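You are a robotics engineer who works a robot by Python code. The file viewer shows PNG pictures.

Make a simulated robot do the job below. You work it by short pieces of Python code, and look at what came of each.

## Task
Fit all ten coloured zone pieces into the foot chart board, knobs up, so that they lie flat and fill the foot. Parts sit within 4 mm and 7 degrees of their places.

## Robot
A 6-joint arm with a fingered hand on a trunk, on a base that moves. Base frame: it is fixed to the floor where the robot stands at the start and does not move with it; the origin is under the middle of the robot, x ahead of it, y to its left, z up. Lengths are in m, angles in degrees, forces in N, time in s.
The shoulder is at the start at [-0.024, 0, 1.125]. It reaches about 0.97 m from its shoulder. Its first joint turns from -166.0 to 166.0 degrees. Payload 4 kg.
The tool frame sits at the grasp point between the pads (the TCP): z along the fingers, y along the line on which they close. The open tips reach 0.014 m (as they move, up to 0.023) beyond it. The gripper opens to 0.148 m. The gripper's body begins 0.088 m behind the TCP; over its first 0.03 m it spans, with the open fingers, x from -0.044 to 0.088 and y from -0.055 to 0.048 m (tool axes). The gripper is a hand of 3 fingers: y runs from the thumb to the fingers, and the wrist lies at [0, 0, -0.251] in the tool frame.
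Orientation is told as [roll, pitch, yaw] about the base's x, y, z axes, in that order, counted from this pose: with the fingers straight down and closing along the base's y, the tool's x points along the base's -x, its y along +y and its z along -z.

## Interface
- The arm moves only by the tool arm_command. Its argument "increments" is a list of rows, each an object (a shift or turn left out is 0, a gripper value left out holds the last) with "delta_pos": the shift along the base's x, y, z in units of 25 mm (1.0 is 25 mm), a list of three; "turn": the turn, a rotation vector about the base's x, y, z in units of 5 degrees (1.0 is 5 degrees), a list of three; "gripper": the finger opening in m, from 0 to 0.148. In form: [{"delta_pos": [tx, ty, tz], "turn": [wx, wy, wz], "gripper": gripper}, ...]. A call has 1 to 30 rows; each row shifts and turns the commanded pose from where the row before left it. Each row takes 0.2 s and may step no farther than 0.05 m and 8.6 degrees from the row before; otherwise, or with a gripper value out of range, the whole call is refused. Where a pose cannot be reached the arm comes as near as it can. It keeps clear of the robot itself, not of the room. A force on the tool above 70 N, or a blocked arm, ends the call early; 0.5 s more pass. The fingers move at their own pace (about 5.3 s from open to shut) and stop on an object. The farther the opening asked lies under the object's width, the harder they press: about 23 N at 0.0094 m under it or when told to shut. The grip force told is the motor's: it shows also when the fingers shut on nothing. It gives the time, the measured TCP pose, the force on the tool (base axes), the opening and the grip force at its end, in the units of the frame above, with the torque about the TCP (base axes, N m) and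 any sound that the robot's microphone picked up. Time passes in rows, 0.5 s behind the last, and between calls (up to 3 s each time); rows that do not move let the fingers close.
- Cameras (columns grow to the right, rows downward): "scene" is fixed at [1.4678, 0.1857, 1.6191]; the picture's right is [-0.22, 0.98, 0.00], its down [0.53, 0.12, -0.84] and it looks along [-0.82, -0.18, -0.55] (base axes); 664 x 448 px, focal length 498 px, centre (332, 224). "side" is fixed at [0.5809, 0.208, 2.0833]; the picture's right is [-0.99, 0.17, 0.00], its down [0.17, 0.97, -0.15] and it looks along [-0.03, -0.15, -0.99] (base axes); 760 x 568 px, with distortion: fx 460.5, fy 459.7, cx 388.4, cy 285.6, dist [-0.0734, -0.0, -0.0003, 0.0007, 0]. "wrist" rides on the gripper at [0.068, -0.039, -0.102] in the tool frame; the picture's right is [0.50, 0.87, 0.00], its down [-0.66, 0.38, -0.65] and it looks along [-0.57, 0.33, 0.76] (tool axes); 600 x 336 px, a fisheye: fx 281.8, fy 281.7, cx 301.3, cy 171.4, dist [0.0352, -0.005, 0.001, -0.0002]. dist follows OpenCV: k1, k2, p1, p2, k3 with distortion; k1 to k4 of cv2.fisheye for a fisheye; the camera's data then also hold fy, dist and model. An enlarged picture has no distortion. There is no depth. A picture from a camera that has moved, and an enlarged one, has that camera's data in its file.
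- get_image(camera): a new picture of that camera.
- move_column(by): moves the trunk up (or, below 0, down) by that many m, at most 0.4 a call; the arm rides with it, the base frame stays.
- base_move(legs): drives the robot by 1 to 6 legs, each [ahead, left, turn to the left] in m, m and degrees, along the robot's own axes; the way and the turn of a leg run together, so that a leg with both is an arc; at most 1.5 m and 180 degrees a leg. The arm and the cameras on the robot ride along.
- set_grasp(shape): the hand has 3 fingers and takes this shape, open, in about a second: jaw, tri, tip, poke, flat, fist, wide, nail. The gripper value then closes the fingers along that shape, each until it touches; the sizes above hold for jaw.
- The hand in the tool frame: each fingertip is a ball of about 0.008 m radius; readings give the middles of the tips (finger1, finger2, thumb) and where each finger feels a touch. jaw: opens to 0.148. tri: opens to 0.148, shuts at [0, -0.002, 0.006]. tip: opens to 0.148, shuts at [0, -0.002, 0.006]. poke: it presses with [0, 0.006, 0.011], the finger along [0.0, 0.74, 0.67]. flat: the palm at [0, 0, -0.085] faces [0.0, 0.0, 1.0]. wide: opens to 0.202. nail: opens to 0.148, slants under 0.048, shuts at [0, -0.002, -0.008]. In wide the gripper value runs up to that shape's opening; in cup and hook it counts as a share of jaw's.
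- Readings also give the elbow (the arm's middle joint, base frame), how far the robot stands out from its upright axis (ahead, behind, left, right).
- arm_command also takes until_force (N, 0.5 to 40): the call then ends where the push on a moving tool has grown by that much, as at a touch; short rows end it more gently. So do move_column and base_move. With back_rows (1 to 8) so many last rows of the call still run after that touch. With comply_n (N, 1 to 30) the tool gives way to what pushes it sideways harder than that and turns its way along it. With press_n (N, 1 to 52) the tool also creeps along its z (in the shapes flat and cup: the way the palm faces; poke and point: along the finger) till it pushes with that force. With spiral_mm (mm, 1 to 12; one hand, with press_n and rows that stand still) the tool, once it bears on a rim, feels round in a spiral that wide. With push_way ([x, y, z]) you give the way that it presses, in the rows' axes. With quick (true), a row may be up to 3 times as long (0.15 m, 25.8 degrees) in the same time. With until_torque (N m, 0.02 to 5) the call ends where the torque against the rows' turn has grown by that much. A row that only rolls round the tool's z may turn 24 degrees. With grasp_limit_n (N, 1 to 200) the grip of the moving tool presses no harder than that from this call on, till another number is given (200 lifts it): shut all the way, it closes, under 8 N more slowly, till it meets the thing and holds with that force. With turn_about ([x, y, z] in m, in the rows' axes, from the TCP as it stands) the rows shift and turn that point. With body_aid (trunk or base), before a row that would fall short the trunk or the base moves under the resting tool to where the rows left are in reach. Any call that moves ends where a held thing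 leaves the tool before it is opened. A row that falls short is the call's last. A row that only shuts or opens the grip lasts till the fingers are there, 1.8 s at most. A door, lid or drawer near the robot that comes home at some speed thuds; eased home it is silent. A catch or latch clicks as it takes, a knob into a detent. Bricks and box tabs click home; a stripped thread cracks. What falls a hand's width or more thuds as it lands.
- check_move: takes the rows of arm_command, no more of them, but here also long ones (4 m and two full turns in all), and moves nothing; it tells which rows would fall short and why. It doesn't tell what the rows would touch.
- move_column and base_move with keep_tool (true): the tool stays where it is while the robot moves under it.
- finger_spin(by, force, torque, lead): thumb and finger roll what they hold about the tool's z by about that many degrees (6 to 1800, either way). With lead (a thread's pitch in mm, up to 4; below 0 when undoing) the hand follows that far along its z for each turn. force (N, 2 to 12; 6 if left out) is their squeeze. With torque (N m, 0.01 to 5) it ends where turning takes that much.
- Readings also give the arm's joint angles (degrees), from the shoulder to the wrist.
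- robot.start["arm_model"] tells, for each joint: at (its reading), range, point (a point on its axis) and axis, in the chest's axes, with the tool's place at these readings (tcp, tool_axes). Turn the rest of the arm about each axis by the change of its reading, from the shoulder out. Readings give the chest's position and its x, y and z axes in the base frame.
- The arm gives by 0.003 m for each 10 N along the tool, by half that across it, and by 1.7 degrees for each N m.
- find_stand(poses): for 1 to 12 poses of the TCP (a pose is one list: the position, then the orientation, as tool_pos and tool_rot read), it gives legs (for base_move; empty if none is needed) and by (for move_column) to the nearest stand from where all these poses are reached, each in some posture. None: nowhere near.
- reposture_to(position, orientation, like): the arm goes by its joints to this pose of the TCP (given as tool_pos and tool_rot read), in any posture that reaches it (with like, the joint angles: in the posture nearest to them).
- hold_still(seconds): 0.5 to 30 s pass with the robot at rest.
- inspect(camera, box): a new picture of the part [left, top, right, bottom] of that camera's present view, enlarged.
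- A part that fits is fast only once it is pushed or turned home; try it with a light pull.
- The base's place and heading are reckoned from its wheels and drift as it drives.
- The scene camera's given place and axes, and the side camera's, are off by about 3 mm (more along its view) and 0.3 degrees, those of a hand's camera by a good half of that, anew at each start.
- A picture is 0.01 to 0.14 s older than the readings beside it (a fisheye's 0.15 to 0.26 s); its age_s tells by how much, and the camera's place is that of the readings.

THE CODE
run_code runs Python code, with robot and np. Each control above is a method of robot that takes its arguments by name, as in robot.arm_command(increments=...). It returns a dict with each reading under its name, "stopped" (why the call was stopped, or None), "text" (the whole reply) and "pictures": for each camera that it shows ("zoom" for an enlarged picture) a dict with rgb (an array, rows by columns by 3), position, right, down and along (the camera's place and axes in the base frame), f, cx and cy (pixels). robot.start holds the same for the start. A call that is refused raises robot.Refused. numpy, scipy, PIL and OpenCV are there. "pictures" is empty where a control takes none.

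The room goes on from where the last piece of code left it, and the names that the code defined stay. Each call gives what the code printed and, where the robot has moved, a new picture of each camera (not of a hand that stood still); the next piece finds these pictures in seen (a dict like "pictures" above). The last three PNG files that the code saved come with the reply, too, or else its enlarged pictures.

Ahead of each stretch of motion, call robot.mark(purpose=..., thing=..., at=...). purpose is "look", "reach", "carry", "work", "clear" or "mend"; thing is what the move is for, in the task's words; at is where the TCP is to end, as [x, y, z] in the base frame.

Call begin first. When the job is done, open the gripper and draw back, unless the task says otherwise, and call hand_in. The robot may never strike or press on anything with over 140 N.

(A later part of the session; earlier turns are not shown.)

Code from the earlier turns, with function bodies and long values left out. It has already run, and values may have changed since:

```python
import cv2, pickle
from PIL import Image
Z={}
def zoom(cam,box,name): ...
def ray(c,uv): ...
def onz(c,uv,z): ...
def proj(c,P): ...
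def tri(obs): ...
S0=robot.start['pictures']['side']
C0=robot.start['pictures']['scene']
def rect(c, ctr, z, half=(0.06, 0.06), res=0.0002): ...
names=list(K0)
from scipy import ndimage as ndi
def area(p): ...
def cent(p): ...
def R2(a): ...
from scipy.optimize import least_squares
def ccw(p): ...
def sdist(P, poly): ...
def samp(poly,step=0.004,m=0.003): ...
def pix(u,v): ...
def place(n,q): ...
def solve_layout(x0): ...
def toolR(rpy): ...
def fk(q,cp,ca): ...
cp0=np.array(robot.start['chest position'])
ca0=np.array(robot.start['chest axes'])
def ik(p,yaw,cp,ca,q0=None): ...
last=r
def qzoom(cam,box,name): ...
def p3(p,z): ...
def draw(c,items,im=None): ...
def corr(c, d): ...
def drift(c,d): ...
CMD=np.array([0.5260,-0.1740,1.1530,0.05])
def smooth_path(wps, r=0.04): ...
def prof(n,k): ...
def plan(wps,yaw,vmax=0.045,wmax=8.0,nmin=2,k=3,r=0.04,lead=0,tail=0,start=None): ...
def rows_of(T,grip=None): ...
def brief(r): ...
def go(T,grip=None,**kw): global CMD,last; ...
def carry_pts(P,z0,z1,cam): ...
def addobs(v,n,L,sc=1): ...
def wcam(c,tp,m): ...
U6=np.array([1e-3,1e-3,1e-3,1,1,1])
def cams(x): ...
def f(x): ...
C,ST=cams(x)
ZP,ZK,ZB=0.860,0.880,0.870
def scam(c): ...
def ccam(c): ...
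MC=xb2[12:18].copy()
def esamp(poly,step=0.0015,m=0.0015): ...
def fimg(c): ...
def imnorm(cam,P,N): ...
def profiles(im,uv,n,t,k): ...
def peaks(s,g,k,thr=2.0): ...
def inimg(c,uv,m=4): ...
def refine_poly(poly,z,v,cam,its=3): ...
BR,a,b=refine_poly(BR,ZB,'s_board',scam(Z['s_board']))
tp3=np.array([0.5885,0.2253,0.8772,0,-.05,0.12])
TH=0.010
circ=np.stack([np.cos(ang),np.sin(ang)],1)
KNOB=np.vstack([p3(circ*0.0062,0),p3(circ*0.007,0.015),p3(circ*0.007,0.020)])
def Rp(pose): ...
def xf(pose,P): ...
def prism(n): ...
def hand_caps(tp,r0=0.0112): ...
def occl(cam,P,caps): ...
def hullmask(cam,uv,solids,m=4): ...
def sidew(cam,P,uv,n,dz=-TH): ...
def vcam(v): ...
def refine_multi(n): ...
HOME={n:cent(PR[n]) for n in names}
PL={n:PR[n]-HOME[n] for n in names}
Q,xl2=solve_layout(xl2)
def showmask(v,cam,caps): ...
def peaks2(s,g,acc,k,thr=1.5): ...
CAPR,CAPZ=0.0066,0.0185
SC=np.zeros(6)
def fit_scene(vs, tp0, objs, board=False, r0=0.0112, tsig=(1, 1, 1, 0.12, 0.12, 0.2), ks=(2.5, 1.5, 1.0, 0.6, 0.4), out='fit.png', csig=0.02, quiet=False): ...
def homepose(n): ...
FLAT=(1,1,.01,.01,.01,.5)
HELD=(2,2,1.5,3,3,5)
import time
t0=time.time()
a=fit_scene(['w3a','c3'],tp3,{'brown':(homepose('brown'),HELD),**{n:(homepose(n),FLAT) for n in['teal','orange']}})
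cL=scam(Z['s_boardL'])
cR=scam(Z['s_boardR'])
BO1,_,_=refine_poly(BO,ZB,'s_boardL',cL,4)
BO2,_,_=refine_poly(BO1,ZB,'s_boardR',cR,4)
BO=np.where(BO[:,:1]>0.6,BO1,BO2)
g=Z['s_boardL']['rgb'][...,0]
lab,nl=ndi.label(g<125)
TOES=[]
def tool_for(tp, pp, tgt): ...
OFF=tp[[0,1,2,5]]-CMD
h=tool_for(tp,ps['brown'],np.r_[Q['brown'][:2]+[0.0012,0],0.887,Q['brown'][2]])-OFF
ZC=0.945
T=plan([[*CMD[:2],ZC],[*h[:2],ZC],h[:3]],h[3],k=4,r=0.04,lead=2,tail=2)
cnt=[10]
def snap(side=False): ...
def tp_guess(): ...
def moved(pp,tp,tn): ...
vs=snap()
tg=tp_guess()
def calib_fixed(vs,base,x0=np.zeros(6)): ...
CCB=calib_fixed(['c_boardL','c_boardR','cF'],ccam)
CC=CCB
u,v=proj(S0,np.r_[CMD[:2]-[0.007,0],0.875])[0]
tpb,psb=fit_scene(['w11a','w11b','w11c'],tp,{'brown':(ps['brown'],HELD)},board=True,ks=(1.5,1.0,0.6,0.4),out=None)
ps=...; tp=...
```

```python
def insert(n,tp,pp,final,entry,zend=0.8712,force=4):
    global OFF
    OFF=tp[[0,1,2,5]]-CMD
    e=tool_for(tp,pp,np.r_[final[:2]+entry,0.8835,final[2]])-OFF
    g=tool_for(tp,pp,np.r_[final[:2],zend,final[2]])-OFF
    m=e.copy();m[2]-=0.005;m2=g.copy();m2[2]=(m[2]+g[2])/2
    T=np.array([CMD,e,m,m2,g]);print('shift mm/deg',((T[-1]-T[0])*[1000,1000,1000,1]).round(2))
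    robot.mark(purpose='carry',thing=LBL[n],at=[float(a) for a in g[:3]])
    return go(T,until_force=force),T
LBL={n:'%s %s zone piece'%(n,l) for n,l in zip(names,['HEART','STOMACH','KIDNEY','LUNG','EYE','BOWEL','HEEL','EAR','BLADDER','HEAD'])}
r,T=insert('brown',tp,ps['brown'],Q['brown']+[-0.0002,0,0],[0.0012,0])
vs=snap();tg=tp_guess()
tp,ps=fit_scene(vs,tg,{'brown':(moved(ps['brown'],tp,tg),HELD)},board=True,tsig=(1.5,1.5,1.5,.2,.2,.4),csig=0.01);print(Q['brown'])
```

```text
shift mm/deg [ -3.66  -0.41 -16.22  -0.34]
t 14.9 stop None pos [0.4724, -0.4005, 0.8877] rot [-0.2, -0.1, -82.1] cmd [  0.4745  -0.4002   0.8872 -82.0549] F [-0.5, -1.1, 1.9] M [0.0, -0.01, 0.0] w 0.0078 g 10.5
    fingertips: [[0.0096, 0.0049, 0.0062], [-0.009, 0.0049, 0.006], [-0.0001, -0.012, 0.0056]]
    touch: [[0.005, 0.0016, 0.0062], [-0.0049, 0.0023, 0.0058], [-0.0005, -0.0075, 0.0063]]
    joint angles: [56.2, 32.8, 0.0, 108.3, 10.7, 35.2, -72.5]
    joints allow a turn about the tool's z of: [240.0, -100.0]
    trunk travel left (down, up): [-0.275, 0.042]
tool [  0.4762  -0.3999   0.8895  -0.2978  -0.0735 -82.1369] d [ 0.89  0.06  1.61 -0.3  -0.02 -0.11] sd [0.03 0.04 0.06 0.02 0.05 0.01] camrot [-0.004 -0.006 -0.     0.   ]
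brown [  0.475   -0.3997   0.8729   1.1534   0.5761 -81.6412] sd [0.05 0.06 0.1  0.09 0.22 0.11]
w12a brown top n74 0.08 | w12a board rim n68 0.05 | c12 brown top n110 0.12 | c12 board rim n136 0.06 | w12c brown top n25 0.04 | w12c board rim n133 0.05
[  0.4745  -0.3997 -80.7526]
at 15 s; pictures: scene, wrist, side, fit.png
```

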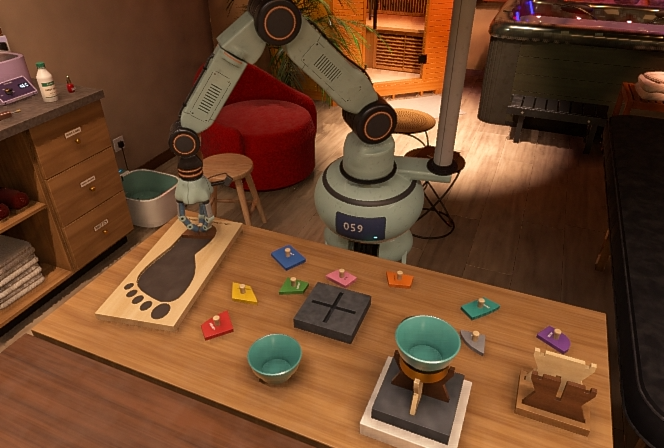

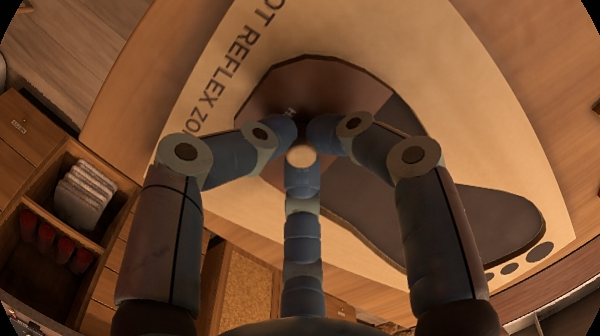

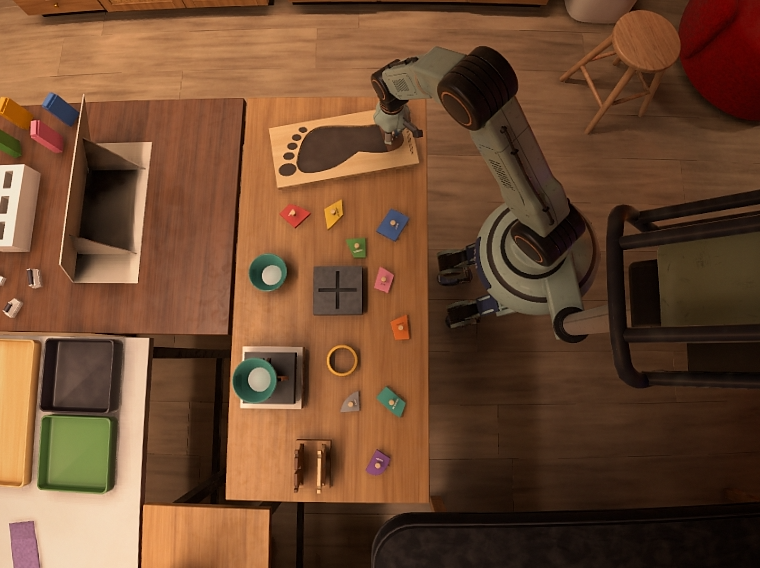

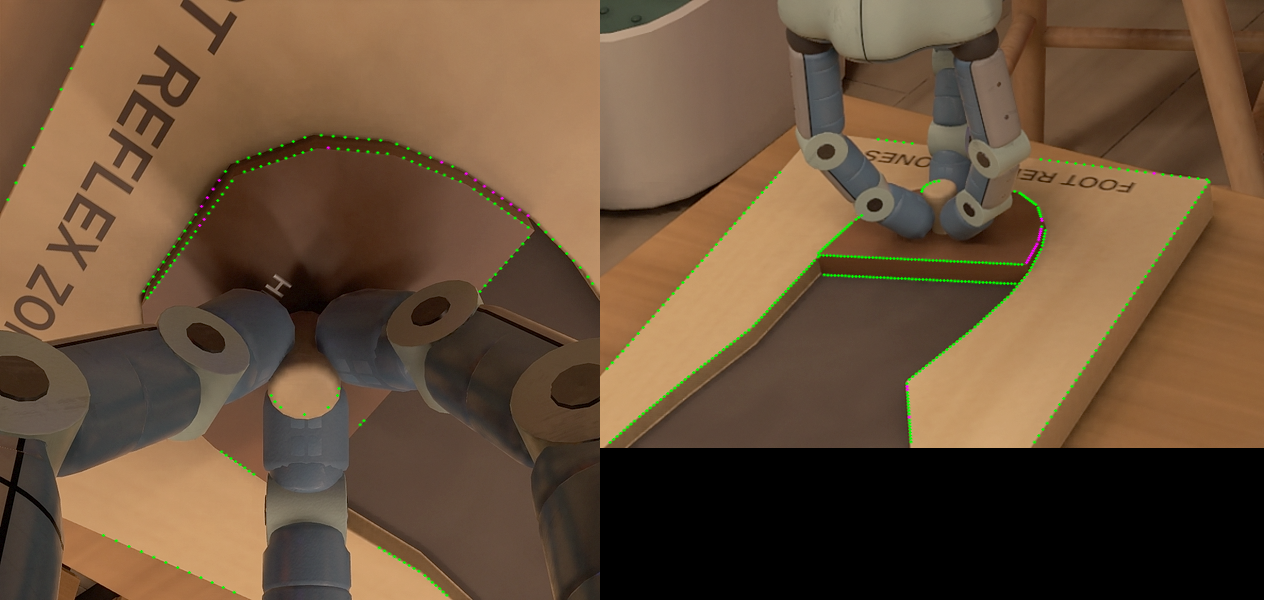

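```python
vs=snap()
tp,ps=fit_scene(vs,tp,{'brown':(ps['brown'],HELD)},board=True,ks=(1.2,0.8,0.5,0.4),csig=0.01,out=None);print(Q['brown'])
qzoom('wrist',[225,40,325,140],'t1');qzoom('wrist',[305,40,405,140],'t2')
Image.fromarray(np.clip(255*(np.hstack([Z['t1']['rgb'],Z['t2']['rgb']])/255.)**.6,0,255).astype(np.uint8)).save('t.png')
print({k:Z['w11a'][k] for k in('position','along','age_s')},{k:Z['w12a'][k] for k in('position','along','age_s')},{k:Z['w13a'][k] for k in('position','along','age_s')})
print(last['text'])
```

```text
tool [  0.4762  -0.3999   0.8895  -0.301   -0.0753 -82.1377] d [ 0.01  0.    0.01 -0.   -0.   -0.  ] sd [0.03 0.04 0.06 0.02 0.04 0.01] camrot [-0.004 -0.006 -0.     0.   ]
brown [  0.475   -0.3997   0.8729   1.1468   0.5697 -81.6415] sd [0.05 0.06 0.1  0.09 0.22 0.11]
w13a brown top n74 0.08 | w13a board rim n67 0.05 | c13 brown top n110 0.12 | c13 board rim n136 0.06 | w13c brown top n25 0.04 | w13c board rim n133 0.05
[  0.4745  -0.3997 -80.7526]
{'position': array([ 0.4292, -0.3384,  1.0047]), 'along': array([ 0.4017, -0.5131, -0.7585]), 'age_s': 0.212} {'position': array([ 0.4255, -0.3392,  0.9883]), 'along': array([ 0.3976, -0.5165, -0.7584]), 'age_s': 0.213} {'position': array([ 0.4255, -0.3392,  0.9883]), 'along': array([ 0.3976, -0.5165, -0.7584]), 'age_s': 0.213}
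t: 14.9
tool_pos: [0.4724, -0.4005, 0.8877]
tool_rot: [-0.2, -0.1, -82.1]
wrist_force: [-0.5, -1.1, 1.9]
moment: [0.0, -0.01, 0.0]
gripper_width: 0.0078
grasp_force: 10.5
shape: jaw
fingertips: [[0.0096, 0.0049, 0.0062], [-0.009, 0.0049, 0.006], [-0.0001, -0.012, 0.0056]]
touch: [[0.005, 0.0016, 0.0062], [-0.0049, 0.0023, 0.0058], [-0.0005, -0.0075, 0.0063]]
joint angles: [56.2, 32.8, 0.0, 108.3, 10.7, 35.2, -72.5]
elbow: [0.3685, -0.194, 1.4005]
joints allow a turn about the tool's z of: [240.0, -100.0]
trunk travel left (down, up): [-0.275, 0.042]
robot x, y, heading: [0.2257, 0.0019, 0.1]
stands out: [0.302, 0.278, 0.349, 0.459]
chest position: [0.1716, 0.0007, 1.1304]
chest axes: [[0.9912, 0.0016, -0.1325], [-0.0016, 1.0, 0.0], [0.1325, 0.0002, 0.9912]]
at 15 s; pictures: t.png
```

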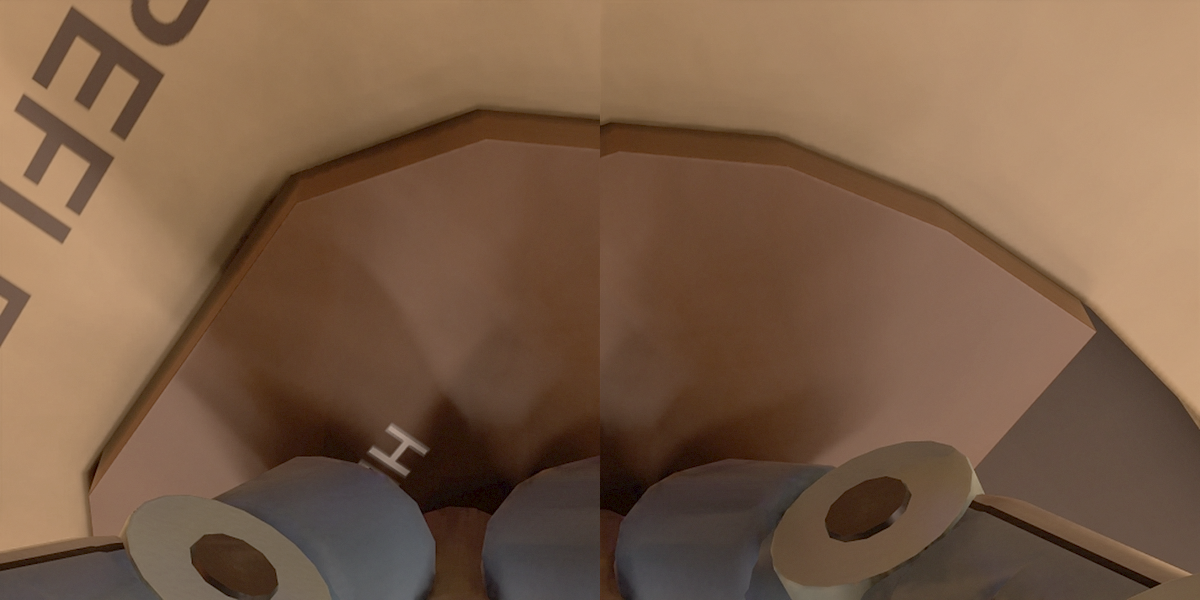

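```python
order=['brown','orange','teal','green','yellow','blue','red','grey','purple','pink']
def finger_clear(n,psi,done):
    caps=hand_caps(np.r_[Q[n][:2],0.8885,0,0,psi],0.0198)[:-1];m=1
    for o in done:
        K=p3(circ*0.007+Q[o][:2],0.892)
        for a,b,r in caps: m=min(m,np.linalg.norm(K[:,None]-np.linspace(a,b,8),axis=2).min()-r)
    return m
psis=np.arange(-290,21,5.);cost={-82.:(0,[])}
for i,n in enumerate(order[1:],1):
    q7=ik(np.r_[HOME[n],0.88],0,cp0+[.225,0,0],ca0)[0][6];q7b=ik(np.r_[Q[n][:2],0.89],0,cp0+[.225,0,0],ca0)[0][6];new={}
    for p in psis:
        pk=p-Q[n][2];cl=finger_clear(n,p,order[:i])
        if abs(q7-pk)>160 or abs(q7b-p)>160 or cl<0.008: continue
        c,l=min((c+abs(pk-q)+0.01*(pk-q)**2,l) for q,(c,l) in cost.items())
        new[p]=(c+max(0,0.014-cl)*3000+0.05*abs(p+120),l+[(n,round(pk),p,round(cl*1000,1))])
    cost=new
best=min(cost.values());print(best);PICK={n:float(a) for n,a,b,c in best[1]}
PLACED={}
def release(n):
    T=plan([CMD[:3]+[0,0,0.028]],CMD[3],nmin=3,k=1);T=np.vstack([T[0],T])
    robot.mark(purpose='clear',thing=LBL[n],at=[float(a) for a in T[-1,:3]])
    return go(T,0.024)
def look_board(out='fit.png'):
    global PLACED
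    cnt[0]+=1;i=cnt[0];qzoom('side',[290,105,410,195],'s%d'%i);qzoom('scene',[120,245,224,315],'c%dL'%i);qzoom('scene',[140,212,244,282],'c%dR'%i)
    _,ps=fit_scene(['s%d'%i,'c%dR'%i,'c%dL'%i] if len(PLACED)<6 else ['s%d'%i,'c%dL'%i,'c%dR'%i],tp_guess(),{n:(p,(1,1,.7,1,1,2)) for n,p in PLACED.items()},board=True,ks=(1.5,1,0.6),csig=0.01,quiet=True,out=out)
    for n in PLACED:
        PLACED[n]=ps[n];print('%-7s off mm'%n,((ps[n][:2]-Q[n][:2])*1000).round(2),'deg %.2f'%((ps[n][5]-Q[n][2]+180)%360-180),'z %.4f'%ps[n][2],'tilt',ps[n][3:5].round(1))
def grasp(n,off):
    global OFF
    OFF=np.array(off);yaw=PICK[n]
    g=np.r_[HOME[n]+R2(yaw)@[0.0003,0.0006],0.8768]-OFF[:3]
    T=plan([[*CMD[:2],0.94],[*g[:2],0.94],g],yaw,k=4,r=0.03,lead=0,tail=3);N=len(T)-1;T=np.vstack([T,T[-1],T[-1]])
    robot.mark(purpose='reach',thing=LBL[n],at=[float(a) for a in g])
    return go(T,{N:0.0},grasp_limit_n=10)
def inhand(n):
    global CC
    CC=np.zeros(6);vs=snap();tg=tp_guess()
    near={m:(homepose(m),FLAT) for m in names if m not in PLACED and m!=n and np.linalg.norm(HOME[m]-HOME[n])<0.16}
    tp,ps=fit_scene(vs,tg,{n:(homepose(n),HELD),**near},tsig=(1.5,1.5,1,.15,.15,.2),ks=(3,2,1.2,0.6,0.4));CC=CCB
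    print('in hand',(R2(-tp[5])@(ps[n][:2]-tp[:2])*1000).round(2),'dz',round((ps[n][2]-tp[2])*1000,2),'off',tp[[0,1,2,5]]-CMD)
    return tp,ps[n]
PLACED['brown']=np.r_[ps['brown'][:2],0.872,0,0,ps['brown'][5]]
r=release('brown')
r=grasp('orange',[-0.0009,-0.0002,-0.0002,-0.06])
look_board('fb.png')
tp,pp=inhand('orange')
```

```text
Traceback (most recent call last):
  File "code26", line 17, in <module>
    best=min(cost.values());print(best);PICK={n:float(a) for n,a,b,c in best[1]}
ValueError: min() iterable argument is empty
at 15 s; pictures: none, as the robot has not moved
```

```python
for i,n in enumerate(order[1:],1):
    print(n,[round(finger_clear(n,p,order[:i])*1000) for p in range(-120,0,10)])
```

```text
orange [11, 11, 12, 15, 19, 24, 29, 32, 27, 22, 17, 14]
teal [-2, -1, 2, 6, 11, 12, 13, 12, 7, 3, -1, -2]
green [15, 12, 10, 11, 13, 17, 22, 27, 30, 26, 23, 19]
yellow [3, 5, 9, 14, 15, 18, 19, 14, 9, 5, 3, 2]
blue [14, 14, 11, 8, 8, 9, 12, 17, 20, 16, 14, 13]
red [16, 19, 23, 19, 16, 15, 16, 18, 22, 18, 16, 15]
grey [5, 3, 3, 5, 8, 12, 17, 23, 23, 18, 13, 8]
purple [20, 15, 12, 10, 10, 12, 16, 20, 25, 30, 30, 24]
pink [2, 6, 4, 0, -2, -3, -2, 1, 1, -1, -2, 0]
at 15 s; pictures: none, as the robot has not moved
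```

```python
cost={-82.:(0,[])}
for i,n in enumerate(order[1:],1):
    q7=ik(np.r_[HOME[n],0.88],0,cp0+[.225,0,0],ca0)[0][6];q7b=ik(np.r_[Q[n][:2],0.89],0,cp0+[.225,0,0],ca0)[0][6];new={}
    for p in psis:
        pk=p-Q[n][2];cl=finger_clear(n,p,order[:i])
        if abs(q7-pk)>160 or abs(q7b-p)>160 or cl<(0.0055 if n=='pink' else 0.008): continue
        c,l=min((c+abs(pk-q)+0.01*(pk-q)**2,l) for q,(c,l) in cost.items())
        new[p]=(c+max(0,0.014-cl)*3000+0.05*abs(p+120),l+[(n,round(pk),float(p),round(float(cl)*1000,1))])
    cost=new
best=min(cost.values());print(best);PICK={n:float(a) for n,a,b,c in best[1]}
PLACED={}
def release(n):
    T=plan([CMD[:3]+[0,0,0.028]],CMD[3],nmin=3,k=1);T=np.vstack([T[0],T])
    robot.mark(purpose='clear',thing=LBL[n],at=[float(a) for a in T[-1,:3]])
    return go(T,0.024)
def look_board(out='fit.png'):
    global PLACED
    cnt[0]+=1;i=cnt[0];qzoom('side',[290,105,410,195],'s%d'%i);qzoom('scene',[120,245,224,315],'c%dL'%i);qzoom('scene',[140,212,244,282],'c%dR'%i)
    _,ps=fit_scene(['s%d'%i,'c%dR'%i,'c%dL'%i] if len(PLACED)<6 else ['s%d'%i,'c%dL'%i,'c%dR'%i],tp_guess(),{n:(p,(1,1,.7,1,1,2)) for n,p in PLACED.items()},board=True,ks=(1.5,1,0.6),csig=0.01,quiet=True,out=out)
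    for n in PLACED:
        PLACED[n]=ps[n];print('%-7s off mm'%n,((ps[n][:2]-Q[n][:2])*1000).round(2),'deg %.2f'%((ps[n][5]-Q[n][2]+180)%360-180),'z %.4f'%ps[n][2],'tilt',ps[n][3:5].round(1))
def grasp(n,off):
    global OFF
    OFF=np.array(off);yaw=PICK[n]
    g=np.r_[HOME[n]+R2(yaw)@[0.0003,0.0006],0.8768]-OFF[:3]
    T=plan([[*CMD[:2],0.94],[*g[:2],0.94],g],yaw,k=4,r=0.03,lead=0,tail=3);N=len(T)-1;T=np.vstack([T,T[-1],T[-1]])
    robot.mark(purpose='reach',thing=LBL[n],at=[float(a) for a in g])
    return go(T,{N:0.0},grasp_limit_n=10)
def inhand(n):
    global CC
    CC=np.zeros(6);vs=snap();tg=tp_guess()
    near={m:(homepose(m),FLAT) for m in names if m not in PLACED and m!=n and np.linalg.norm(HOME[m]-HOME[n])<0.16}
    tp,ps=fit_scene(vs,tg,{n:(homepose(n),HELD),**near},tsig=(1.5,1.5,1,.15,.15,.2),ks=(3,2,1.2,0.6,0.4));CC=CCB
    print('in hand',(R2(-tp[5])@(ps[n][:2]-tp[:2])*1000).round(2),'dz',round((ps[n][2]-tp[2])*1000,2),'off',tp[[0,1,2,5]]-CMD)
    return tp,ps[n]
PLACED['brown']=np.r_[ps['brown'][:2],0.872,0,0,ps['brown'][5]]
r=release('brown')
if not r['stopped'] and r['gripper_width']>0.02:
    r=grasp('orange',[-0.0009,-0.0002,-0.0002,-0.06])
    look_board('fb.png')
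    tp,pp=inhand('orange')
```

```text
(np.float64(124.4714130769724), [('orange', -92, -190.0, 23.7), ('teal', -203, -165.0, 9.6), ('green', -161, -75.0, 15.0), ('yellow', -71, -80.0, 15.4), ('blue', -77, -45.0, 18.8), ('red', -40, -175.0, 16.7), ('grey', -171, -175.0, 20.0), ('purple', -172, -230.0, 15.3), ('pink', -219, -110.0, 6.5)])
t 16.7 stop None pos [0.4732, -0.3999, 0.9156] rot [-0.1, -0.1, -82.2] cmd [  0.4745  -0.4002   0.9152 -82.0549] F [0.8, -0.1, -1.1] M [-0.03, -0.03, 0.03] w 0.0249 g 0.0
    fingertips: [[0.0184, 0.0098, 0.007], [-0.018, 0.0095, 0.0053], [0.0003, -0.0202, 0.0064]]
    joint angles: [56.5, 29.7, 0.0, 107.9, 9.9, 38.6, -71.8]
    joints allow a turn about the tool's z of: [240.0, -100.0]
    trunk travel left (down, up): [-0.275, 0.042]
t 21.9 stop None pos [0.5423, 0.1365, 0.8772] rot [-0.1, 0.3, -91.7] cmd [  0.5444   0.1379   0.877  -92.    ] F [0.1, -0.6, -0.5] M [0.02, -0.02, -0.01] w 0.0084 g 9.9
    mean force: [0.32, 0.12, -0.09]
    fingertips: [[0.0105, 0.0059, 0.0044], [-0.0106, 0.0059, 0.0056], [-0.0007, -0.0105, 0.0045]]
    touch: [[0.0047, 0.0039, 0.0046], [-0.0055, 0.004, 0.0048], [-0.0001, -0.0031, 0.0051]]
    joint angles: [-22.0, 21.0, 0.0, 131.1, -7.5, 21.0, 30.7]
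    joints allow a turn about the tool's z of: [140.0, -200.0]
    trunk travel left (down, up): [-0.275, 0.042]
brown   off mm [0.1 0.4] deg -0.45 z 0.8721 tilt [0.1 0.1]
tool [  0.5437   0.1371   0.8772   0.0038   0.0112 -91.8459] d [ 0.16 -0.64  0.36  0.    0.06  0.21] sd [0.56 0.38 0.31 0.14 0.11 0.14] camrot [ 0.003  0.007  0.    -0.   ]
orange [ 0.5452  0.1373  0.8621 -0.5064 -0.0792 -0.4037] sd [0.55 0.37 0.26 0.25 0.36 0.19]
pink [ 0.5657  0.0031  0.86   -0.0002 -0.0001  0.0323] sd [0.5  0.37 0.01 0.01 0.01 0.23]
w15a orange top n45 0.04 | c15 orange top n66 0.08 | c15 pink top n48 0.02 | w15b pink top n44 0.05
in hand [-0.27  1.47] dz -15.07 off [-0.0007 -0.0008  0.0002  0.1541]
at 22 s; pictures: scene, wrist, side, fb.png, fit.png
```

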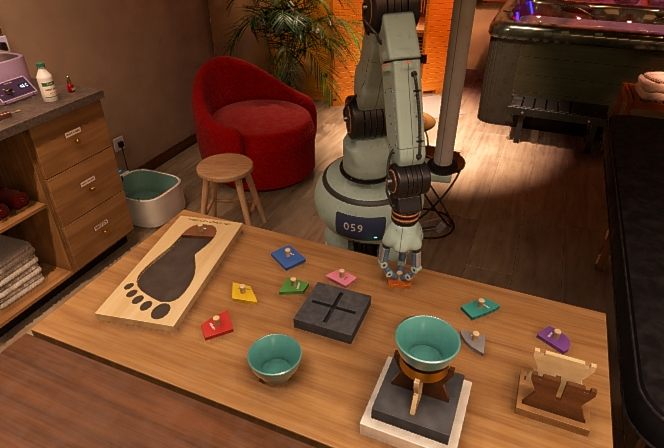

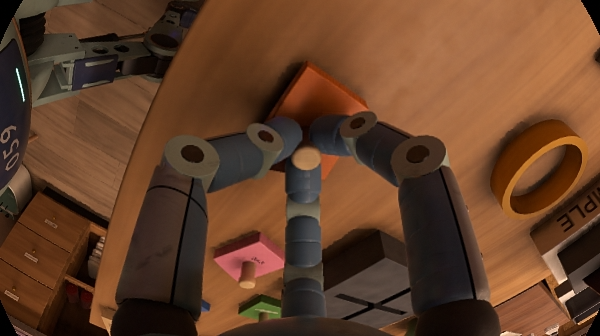

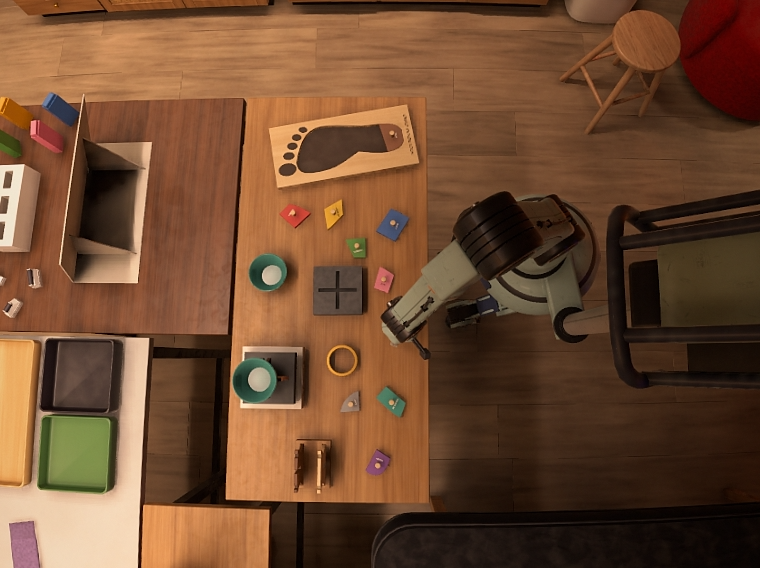

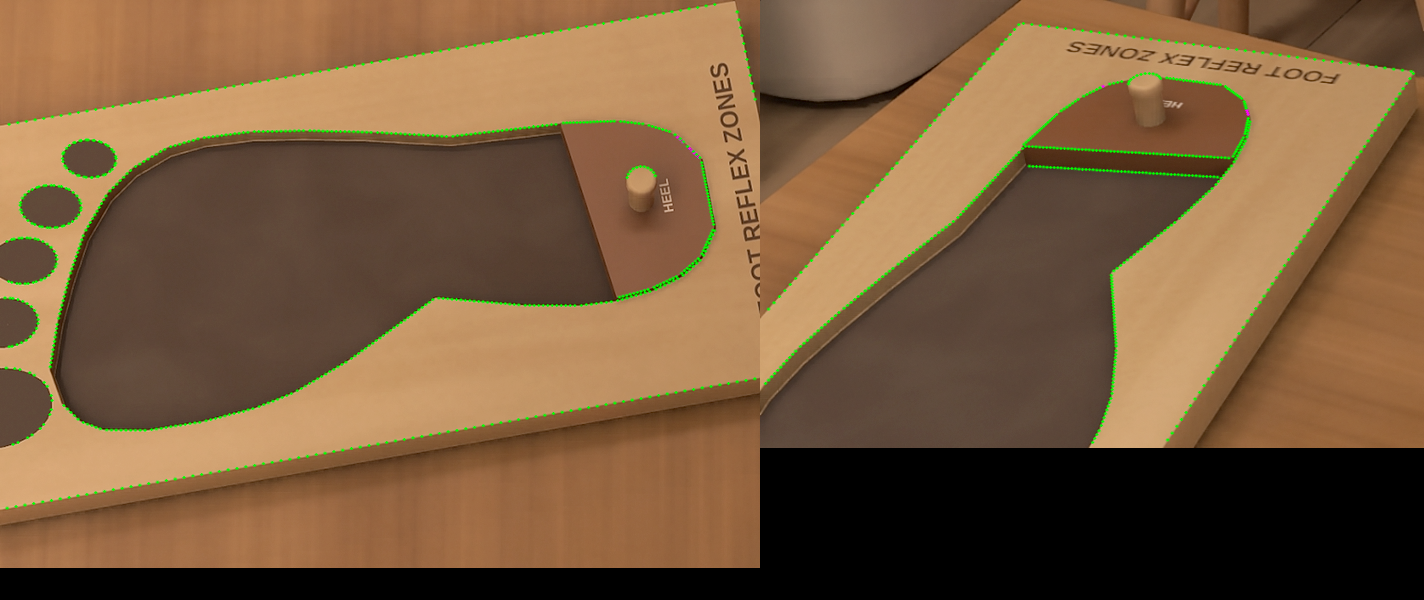

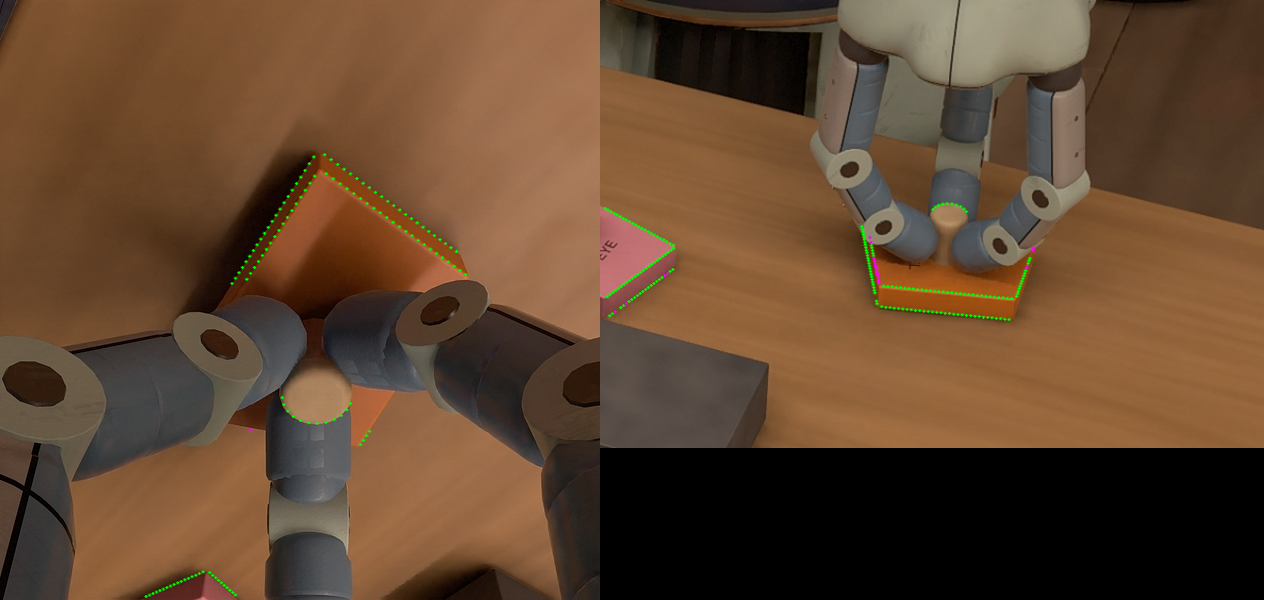

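```python
def polyat(n,p): return PL[n]@R2(p[-1]).T+p[:2]
def clear_of(n,q):
    A=polyat(n,q);S=np.vstack([A,samp(A,0.004,0.002)])
    d={'wall':min(-sdist(S,BR).max(),sdist(BR,A).min())}
    for m,p in PLACED.items():
        if m==n: continue
        B=polyat(m,p);v=min(sdist(S,B).min(),sdist(B,A).min())
        if v<0.006: d[m]=v
    return {k:round(float(v)*1000,2) for k,v in d.items()}
def entry_for(n,final,cap=1.8):
    best=None
    for dx in np.arange(-2.5,2.51,.25):
        for dy in np.arange(-2.5,2.51,.25):
            c=list(clear_of(n,final+[dx/1000,dy/1000,0]).values());sc=min(min(c),cap)+0.15*np.mean(np.minimum(c,cap))-0.06*np.hypot(dx,dy)
            if best is None or sc>best[0]: best=(sc,np.array([dx,dy])/1000)
    print('final',clear_of(n,final),'entry',best[1]*1000,clear_of(n,final+[*best[1],0]));return best[1]
OFFB=np.array([0.0009,0.0003,0.0007,0.03])
def near_placed(n,d=0.13): return {m:(p,(.4,.4,.2,.2,.2,.6)) for m,p in PLACED.items() if m!=n and np.linalg.norm(p[:2]-Q[n][:2])<d}
def measure(n,tp,pp,big=True):
    vs=snap();tg=tp_guess();i=cnt[0]
    u,v=proj(S0,np.r_[CMD[:2]-[0.007,0],0.875])[0];qzoom('side',[u-60,v-45,u+60,v+45],'s%d'%i);vs.append('s%d'%i)
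    ob=near_placed(n)
    t1,ps=fit_scene(vs[:4],tg,{n:(moved(pp,tp,tg),HELD),**ob},board=True,tsig=(1.5,1.5,1.5,.2,.2,.4),ks=(3,1.8,1.0) if big else (1.5,0.8),csig=0.01,out=None,quiet=True)
    t2,ps=fit_scene(vs,t1,{n:(moved(pp,tp,t1),HELD),**ob},board=True,tsig=(1.5,1.5,1.5,.2,.2,.4),ks=(1.5,1.0,0.6,0.4),csig=0.01)
    p=ps[n];print('>>',n,'off nominal mm',((p[:2]-Q[n][:2])*1000).round(2),'deg %.2f'%((p[5]-Q[n][2]+180)%360-180),'z %.4f'%p[2],'tilt',p[3:5].round(1),'in hand',(R2(-t2[5])@(p[:2]-t2[:2])*1000).round(2),round((p[2]-t2[2])*1000,2),'OFF',t2[[0,1,2,5]]-CMD,clear_of(n,p))
    return t2,p
def carry(n,tp,pp,bias):
    global OFF,FIN,ENT
    FIN=Q[n]+np.array(bias)*[1e-3,1e-3,1];ENT=entry_for(n,FIN);OFF=OFFB.copy()
    h=tool_for(tp,pp,np.r_[FIN[:2]+ENT,0.887,FIN[2]])-OFF
    T=plan([[*CMD[:2],ZC],[*h[:2],ZC],h[:3]],h[3],k=4,r=0.03,lead=2,tail=2)
    robot.mark(purpose='carry',thing=LBL[n],at=[float(h[0]),float(h[1]),0.888])
    r=go(T)
    return measure(n,tp,pp)
tp,pp=carry('orange',tp,pp,[-0.3,-0.3,0])
```

```text
final {'wall': 0.26, 'brown': 0.75} entry [1.  1.5] {'wall': 1.81, 'brown': 1.93}
t 25.9 stop None pos [0.5293, -0.4206, 0.9008] rot [-0.2, 0.1, 171.0] cmd [   0.5305   -0.4198    0.9014 -189.0626] F [-1.1, 0.8, -1.1] M [-0.02, 0.01, 0.01] w 0.0077 g 9.7
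    fingertips: [[0.0101, 0.0062, 0.0062], [-0.0103, 0.0061, 0.005], [-0.0007, -0.0105, 0.0045]]
    touch: [[0.0051, 0.0045, 0.0041], [-0.0046, 0.0045, 0.005], [-0.0004, -0.0031, 0.0047]]
    joint angles: [52.7, 36.1, 0.0, 97.3, 9.2, 42.2, 39.8]
    joints allow a turn about the tool's z of: [130.0, -210.0]
    trunk travel left (down, up): [-0.275, 0.042]
tool [   0.5316   -0.4185    0.9027   -0.2033   -0.054  -188.9871] d [ 0.33 -0.08  0.02 -0.03 -0.07 -0.02] sd [0.09 0.05 0.05 0.04 0.04 0.03] camrot [-0.    -0.001 -0.001  0.009]
orange [  0.5315  -0.4202   0.8859  -0.6848   0.6099 -97.0511] sd [0.08 0.07 0.12 0.23 0.27 0.15]
brown [  0.4745  -0.3994   0.8722  -0.0036  -0.0064 -81.0592] sd [0.11 0.09 0.11 0.12 0.11 0.24]
w16a orange top n48 0.08 | w16a brown top n17 0.06 | w16a board rim n50 0.05 | c16 orange top n75 0.43 | c16 brown top n77 0.05 | c16 board rim n152 0.06 | w16b board rim n26 0.15 | w16c orange top n9 0.08 | w16c board rim n37 0.04 | s16 orange top n63 0.20 | s16 brown top n88 0.09 | s16 board rim n202 0.04
>> orange off nominal mm [0.76 2.08] deg 0.54 z 0.8859 tilt [-0.7  0.6] in hand [-0.14  1.62] -16.86 OFF [0.001  0.0013 0.0014 0.0755] {'wall': 2.47, 'brown': 1.82}
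at 26 s; pictures: scene, wrist, side, fit.png
```

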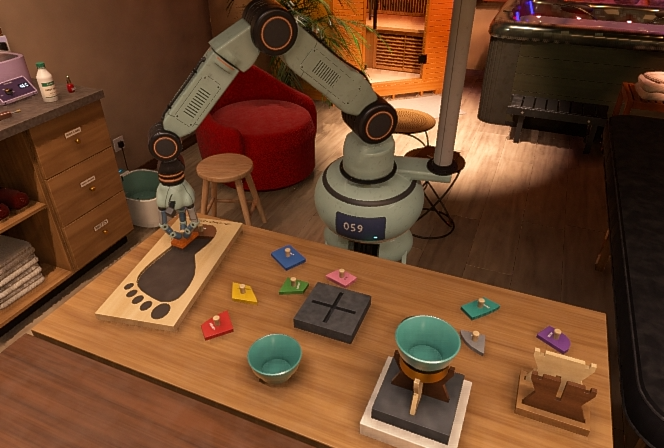

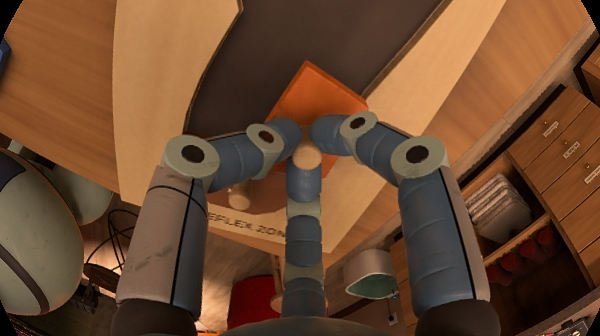

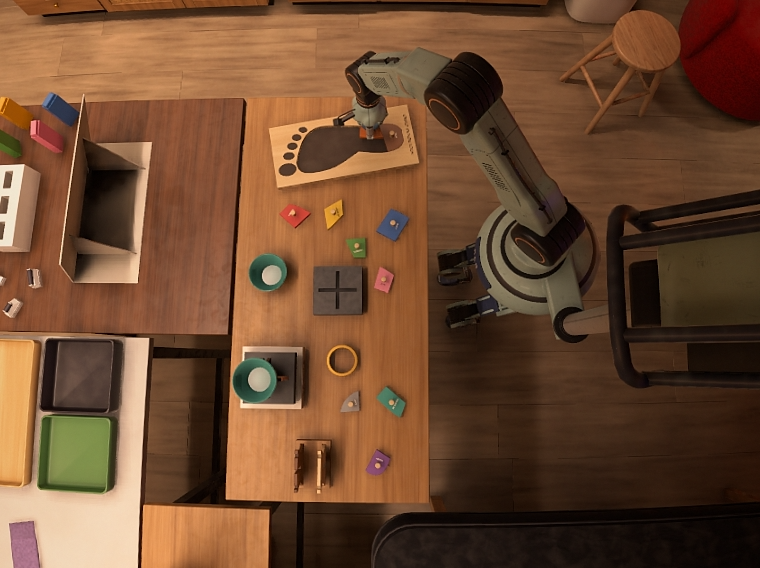

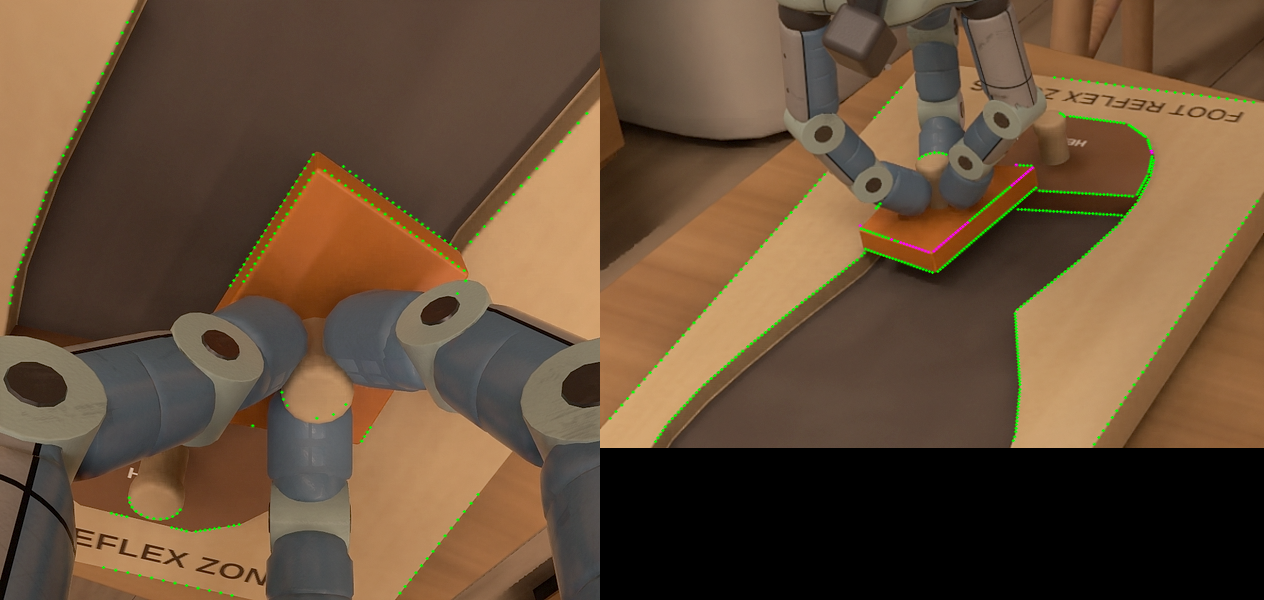

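```python
def crop(v,cam,P3,ctr,half,sc,polys):
    u=np.round(proj(cam,ctr)[0]).astype(int);x0,y0=u-half
    im=cv2.warpAffine(Z[v]['rgb'],np.array([[sc,0,-x0*sc],[0,sc,-y0*sc]],float),(2*half*sc,2*half*sc),flags=cv2.INTER_CUBIC)
    im=np.clip(255*(im/255.)**.75,0,255).astype(np.uint8)
    for P in polys:
        for q in (proj(cam,P)-[x0,y0])*sc: cv2.circle(im,tuple(int(a) for a in np.round(q*16)),20,(0,255,0),-1,cv2.LINE_AA,4)
    return im
P,N,_,_=esamp(PL['orange'],0.004,0.0002);pol=[xf(pp,p3(P,0)),xf(pp,p3(P,-TH)),xf(pp,p3(circ*CAPR,CAPZ))]
a=crop('w16a',wcam(Z['w16a'],tp,MC),None,pp[:3],150,2,pol)
b=crop('c16',corr(ccam(Z['c16']),CC),None,pp[:3],100,3,pol)
c=crop('s16',scam(Z['s16']),None,pp[:3],100,3,pol)
d=crop('w16a',wcam(Z['w16a'],tp,MC),None,xf(pp,p3(PL['orange'],0))[np.argmin(proj(wcam(Z['w16a'],tp,MC),xf(pp,p3(PL['orange'],0)))[:,1])],50,6,pol)
Image.fromarray(np.vstack([np.hstack([a,b]),np.hstack([c,d])])).save('t.png')
```

```text
at 26 s; pictures: t.png
```

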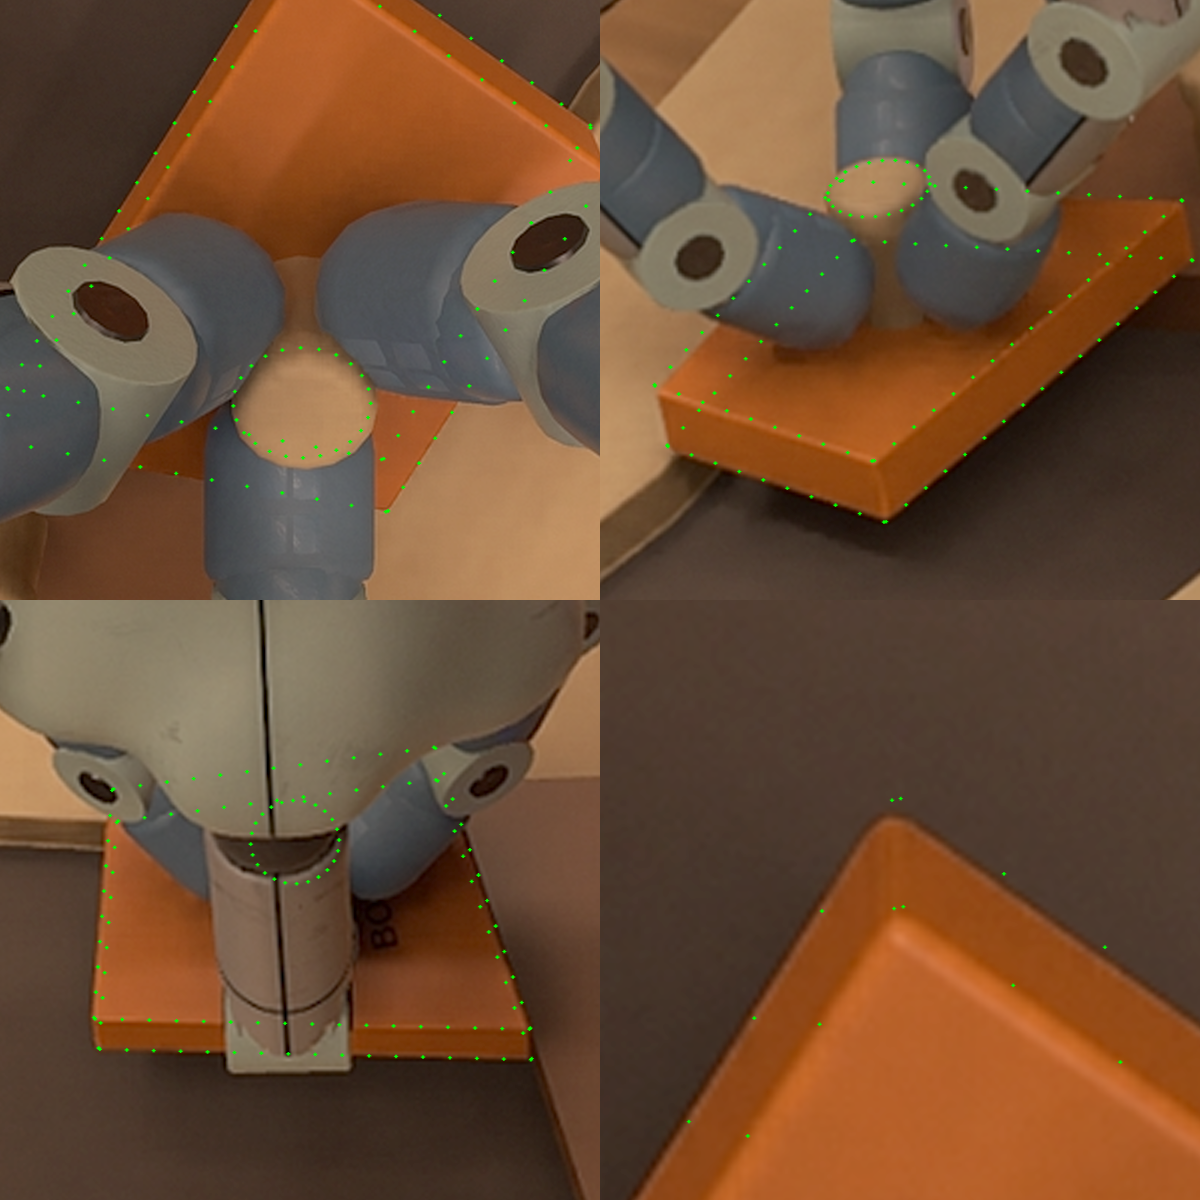

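```python
def insert(n,tp,pp,final,entry,zend=0.8712,force=4):
    global OFF
    OFF=tp[[0,1,2,5]]-CMD
    e=tool_for(tp,pp,np.r_[final[:2]+entry,0.8838,final[2]])-OFF
    g=tool_for(tp,pp,np.r_[final[:2],zend,final[2]])-OFF
    m=e.copy();m[2]-=0.0049;m2=g.copy();m2[2]=m[2]-0.0042
    T=np.array([CMD,e,m,m2,g]);print('shift mm/deg',((T[1]-T[0])*[1000,1000,1000,1]).round(2),((T[-1]-T[0])*[1000,1000,1000,1]).round(2))
    robot.mark(purpose='carry',thing=LBL[n],at=[float(a) for a in g[:3]])
    r=go(T,until_force=force)
    return measure(n,tp,pp)
tp,pp=insert('orange',tp,pp,FIN,ENT)
```

```text
shift mm/deg [ 0.04 -0.78 -2.07 -0.54] [ -0.96  -2.28 -14.67  -0.54]
t 27.1 stop None pos [0.5278, -0.4215, 0.8876] rot [0.0, 0.3, 170.6] cmd [   0.5296   -0.4221    0.8867 -189.602 ] F [0.4, 0.3, 2.4] M [-0.02, 0.0, 0.0] w 0.0078 g 9.6
    fingertips: [[0.0096, 0.0061, 0.0044], [-0.0103, 0.0061, 0.005], [-0.0007, -0.0105, 0.0045]]
    touch: [[0.0043, 0.0039, 0.0053], [-0.0058, 0.004, 0.0051], [0.0006, -0.0038, 0.0051]]
    joint angles: [52.7, 37.7, 0.0, 97.2, 9.5, 40.8, 39.9]
    joints allow a turn about the tool's z of: [130.0, -210.0]
    trunk travel left (down, up): [-0.275, 0.042]
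tool [   0.531    -0.4209    0.8882   -0.1177    0.0417 -189.44  ] d [-0.01 -0.01  0.02 -0.   -0.    0.01] sd [0.07 0.04 0.04 0.04 0.03 0.03] camrot [ 0.002  0.001 -0.002  0.006]
orange [  0.5309  -0.4224   0.872   -0.3933   0.5066 -97.7625] sd [0.07 0.06 0.11 0.2  0.18 0.12]
brown [  0.474   -0.3995   0.8719   0.0766   0.0939 -81.1236] sd [0.11 0.09 0.1  0.12 0.11 0.24]
w17a orange top n47 0.03 | w17a brown top n16 0.03 | w17a board rim n37 0.04 | c17 orange top n81 0.12 | c17 brown top n82 0.07 | c17 board rim n151 0.06 | w17b board rim n40 0.06 | w17c board rim n36 0.04 | s17 orange top n63 0.08 | s17 brown top n85 0.16 | s17 board rim n187 0.03
>> orange off nominal mm [ 0.23 -0.15] deg -0.17 z 0.8720 tilt [-0.4  0.5] in hand [-0.14  1.53] -16.27 OFF [0.0015 0.0013 0.0015 0.162 ] {'wall': 0.36, 'brown': 1.39}
at 27 s; pictures: scene, wrist, side, fit.png
```

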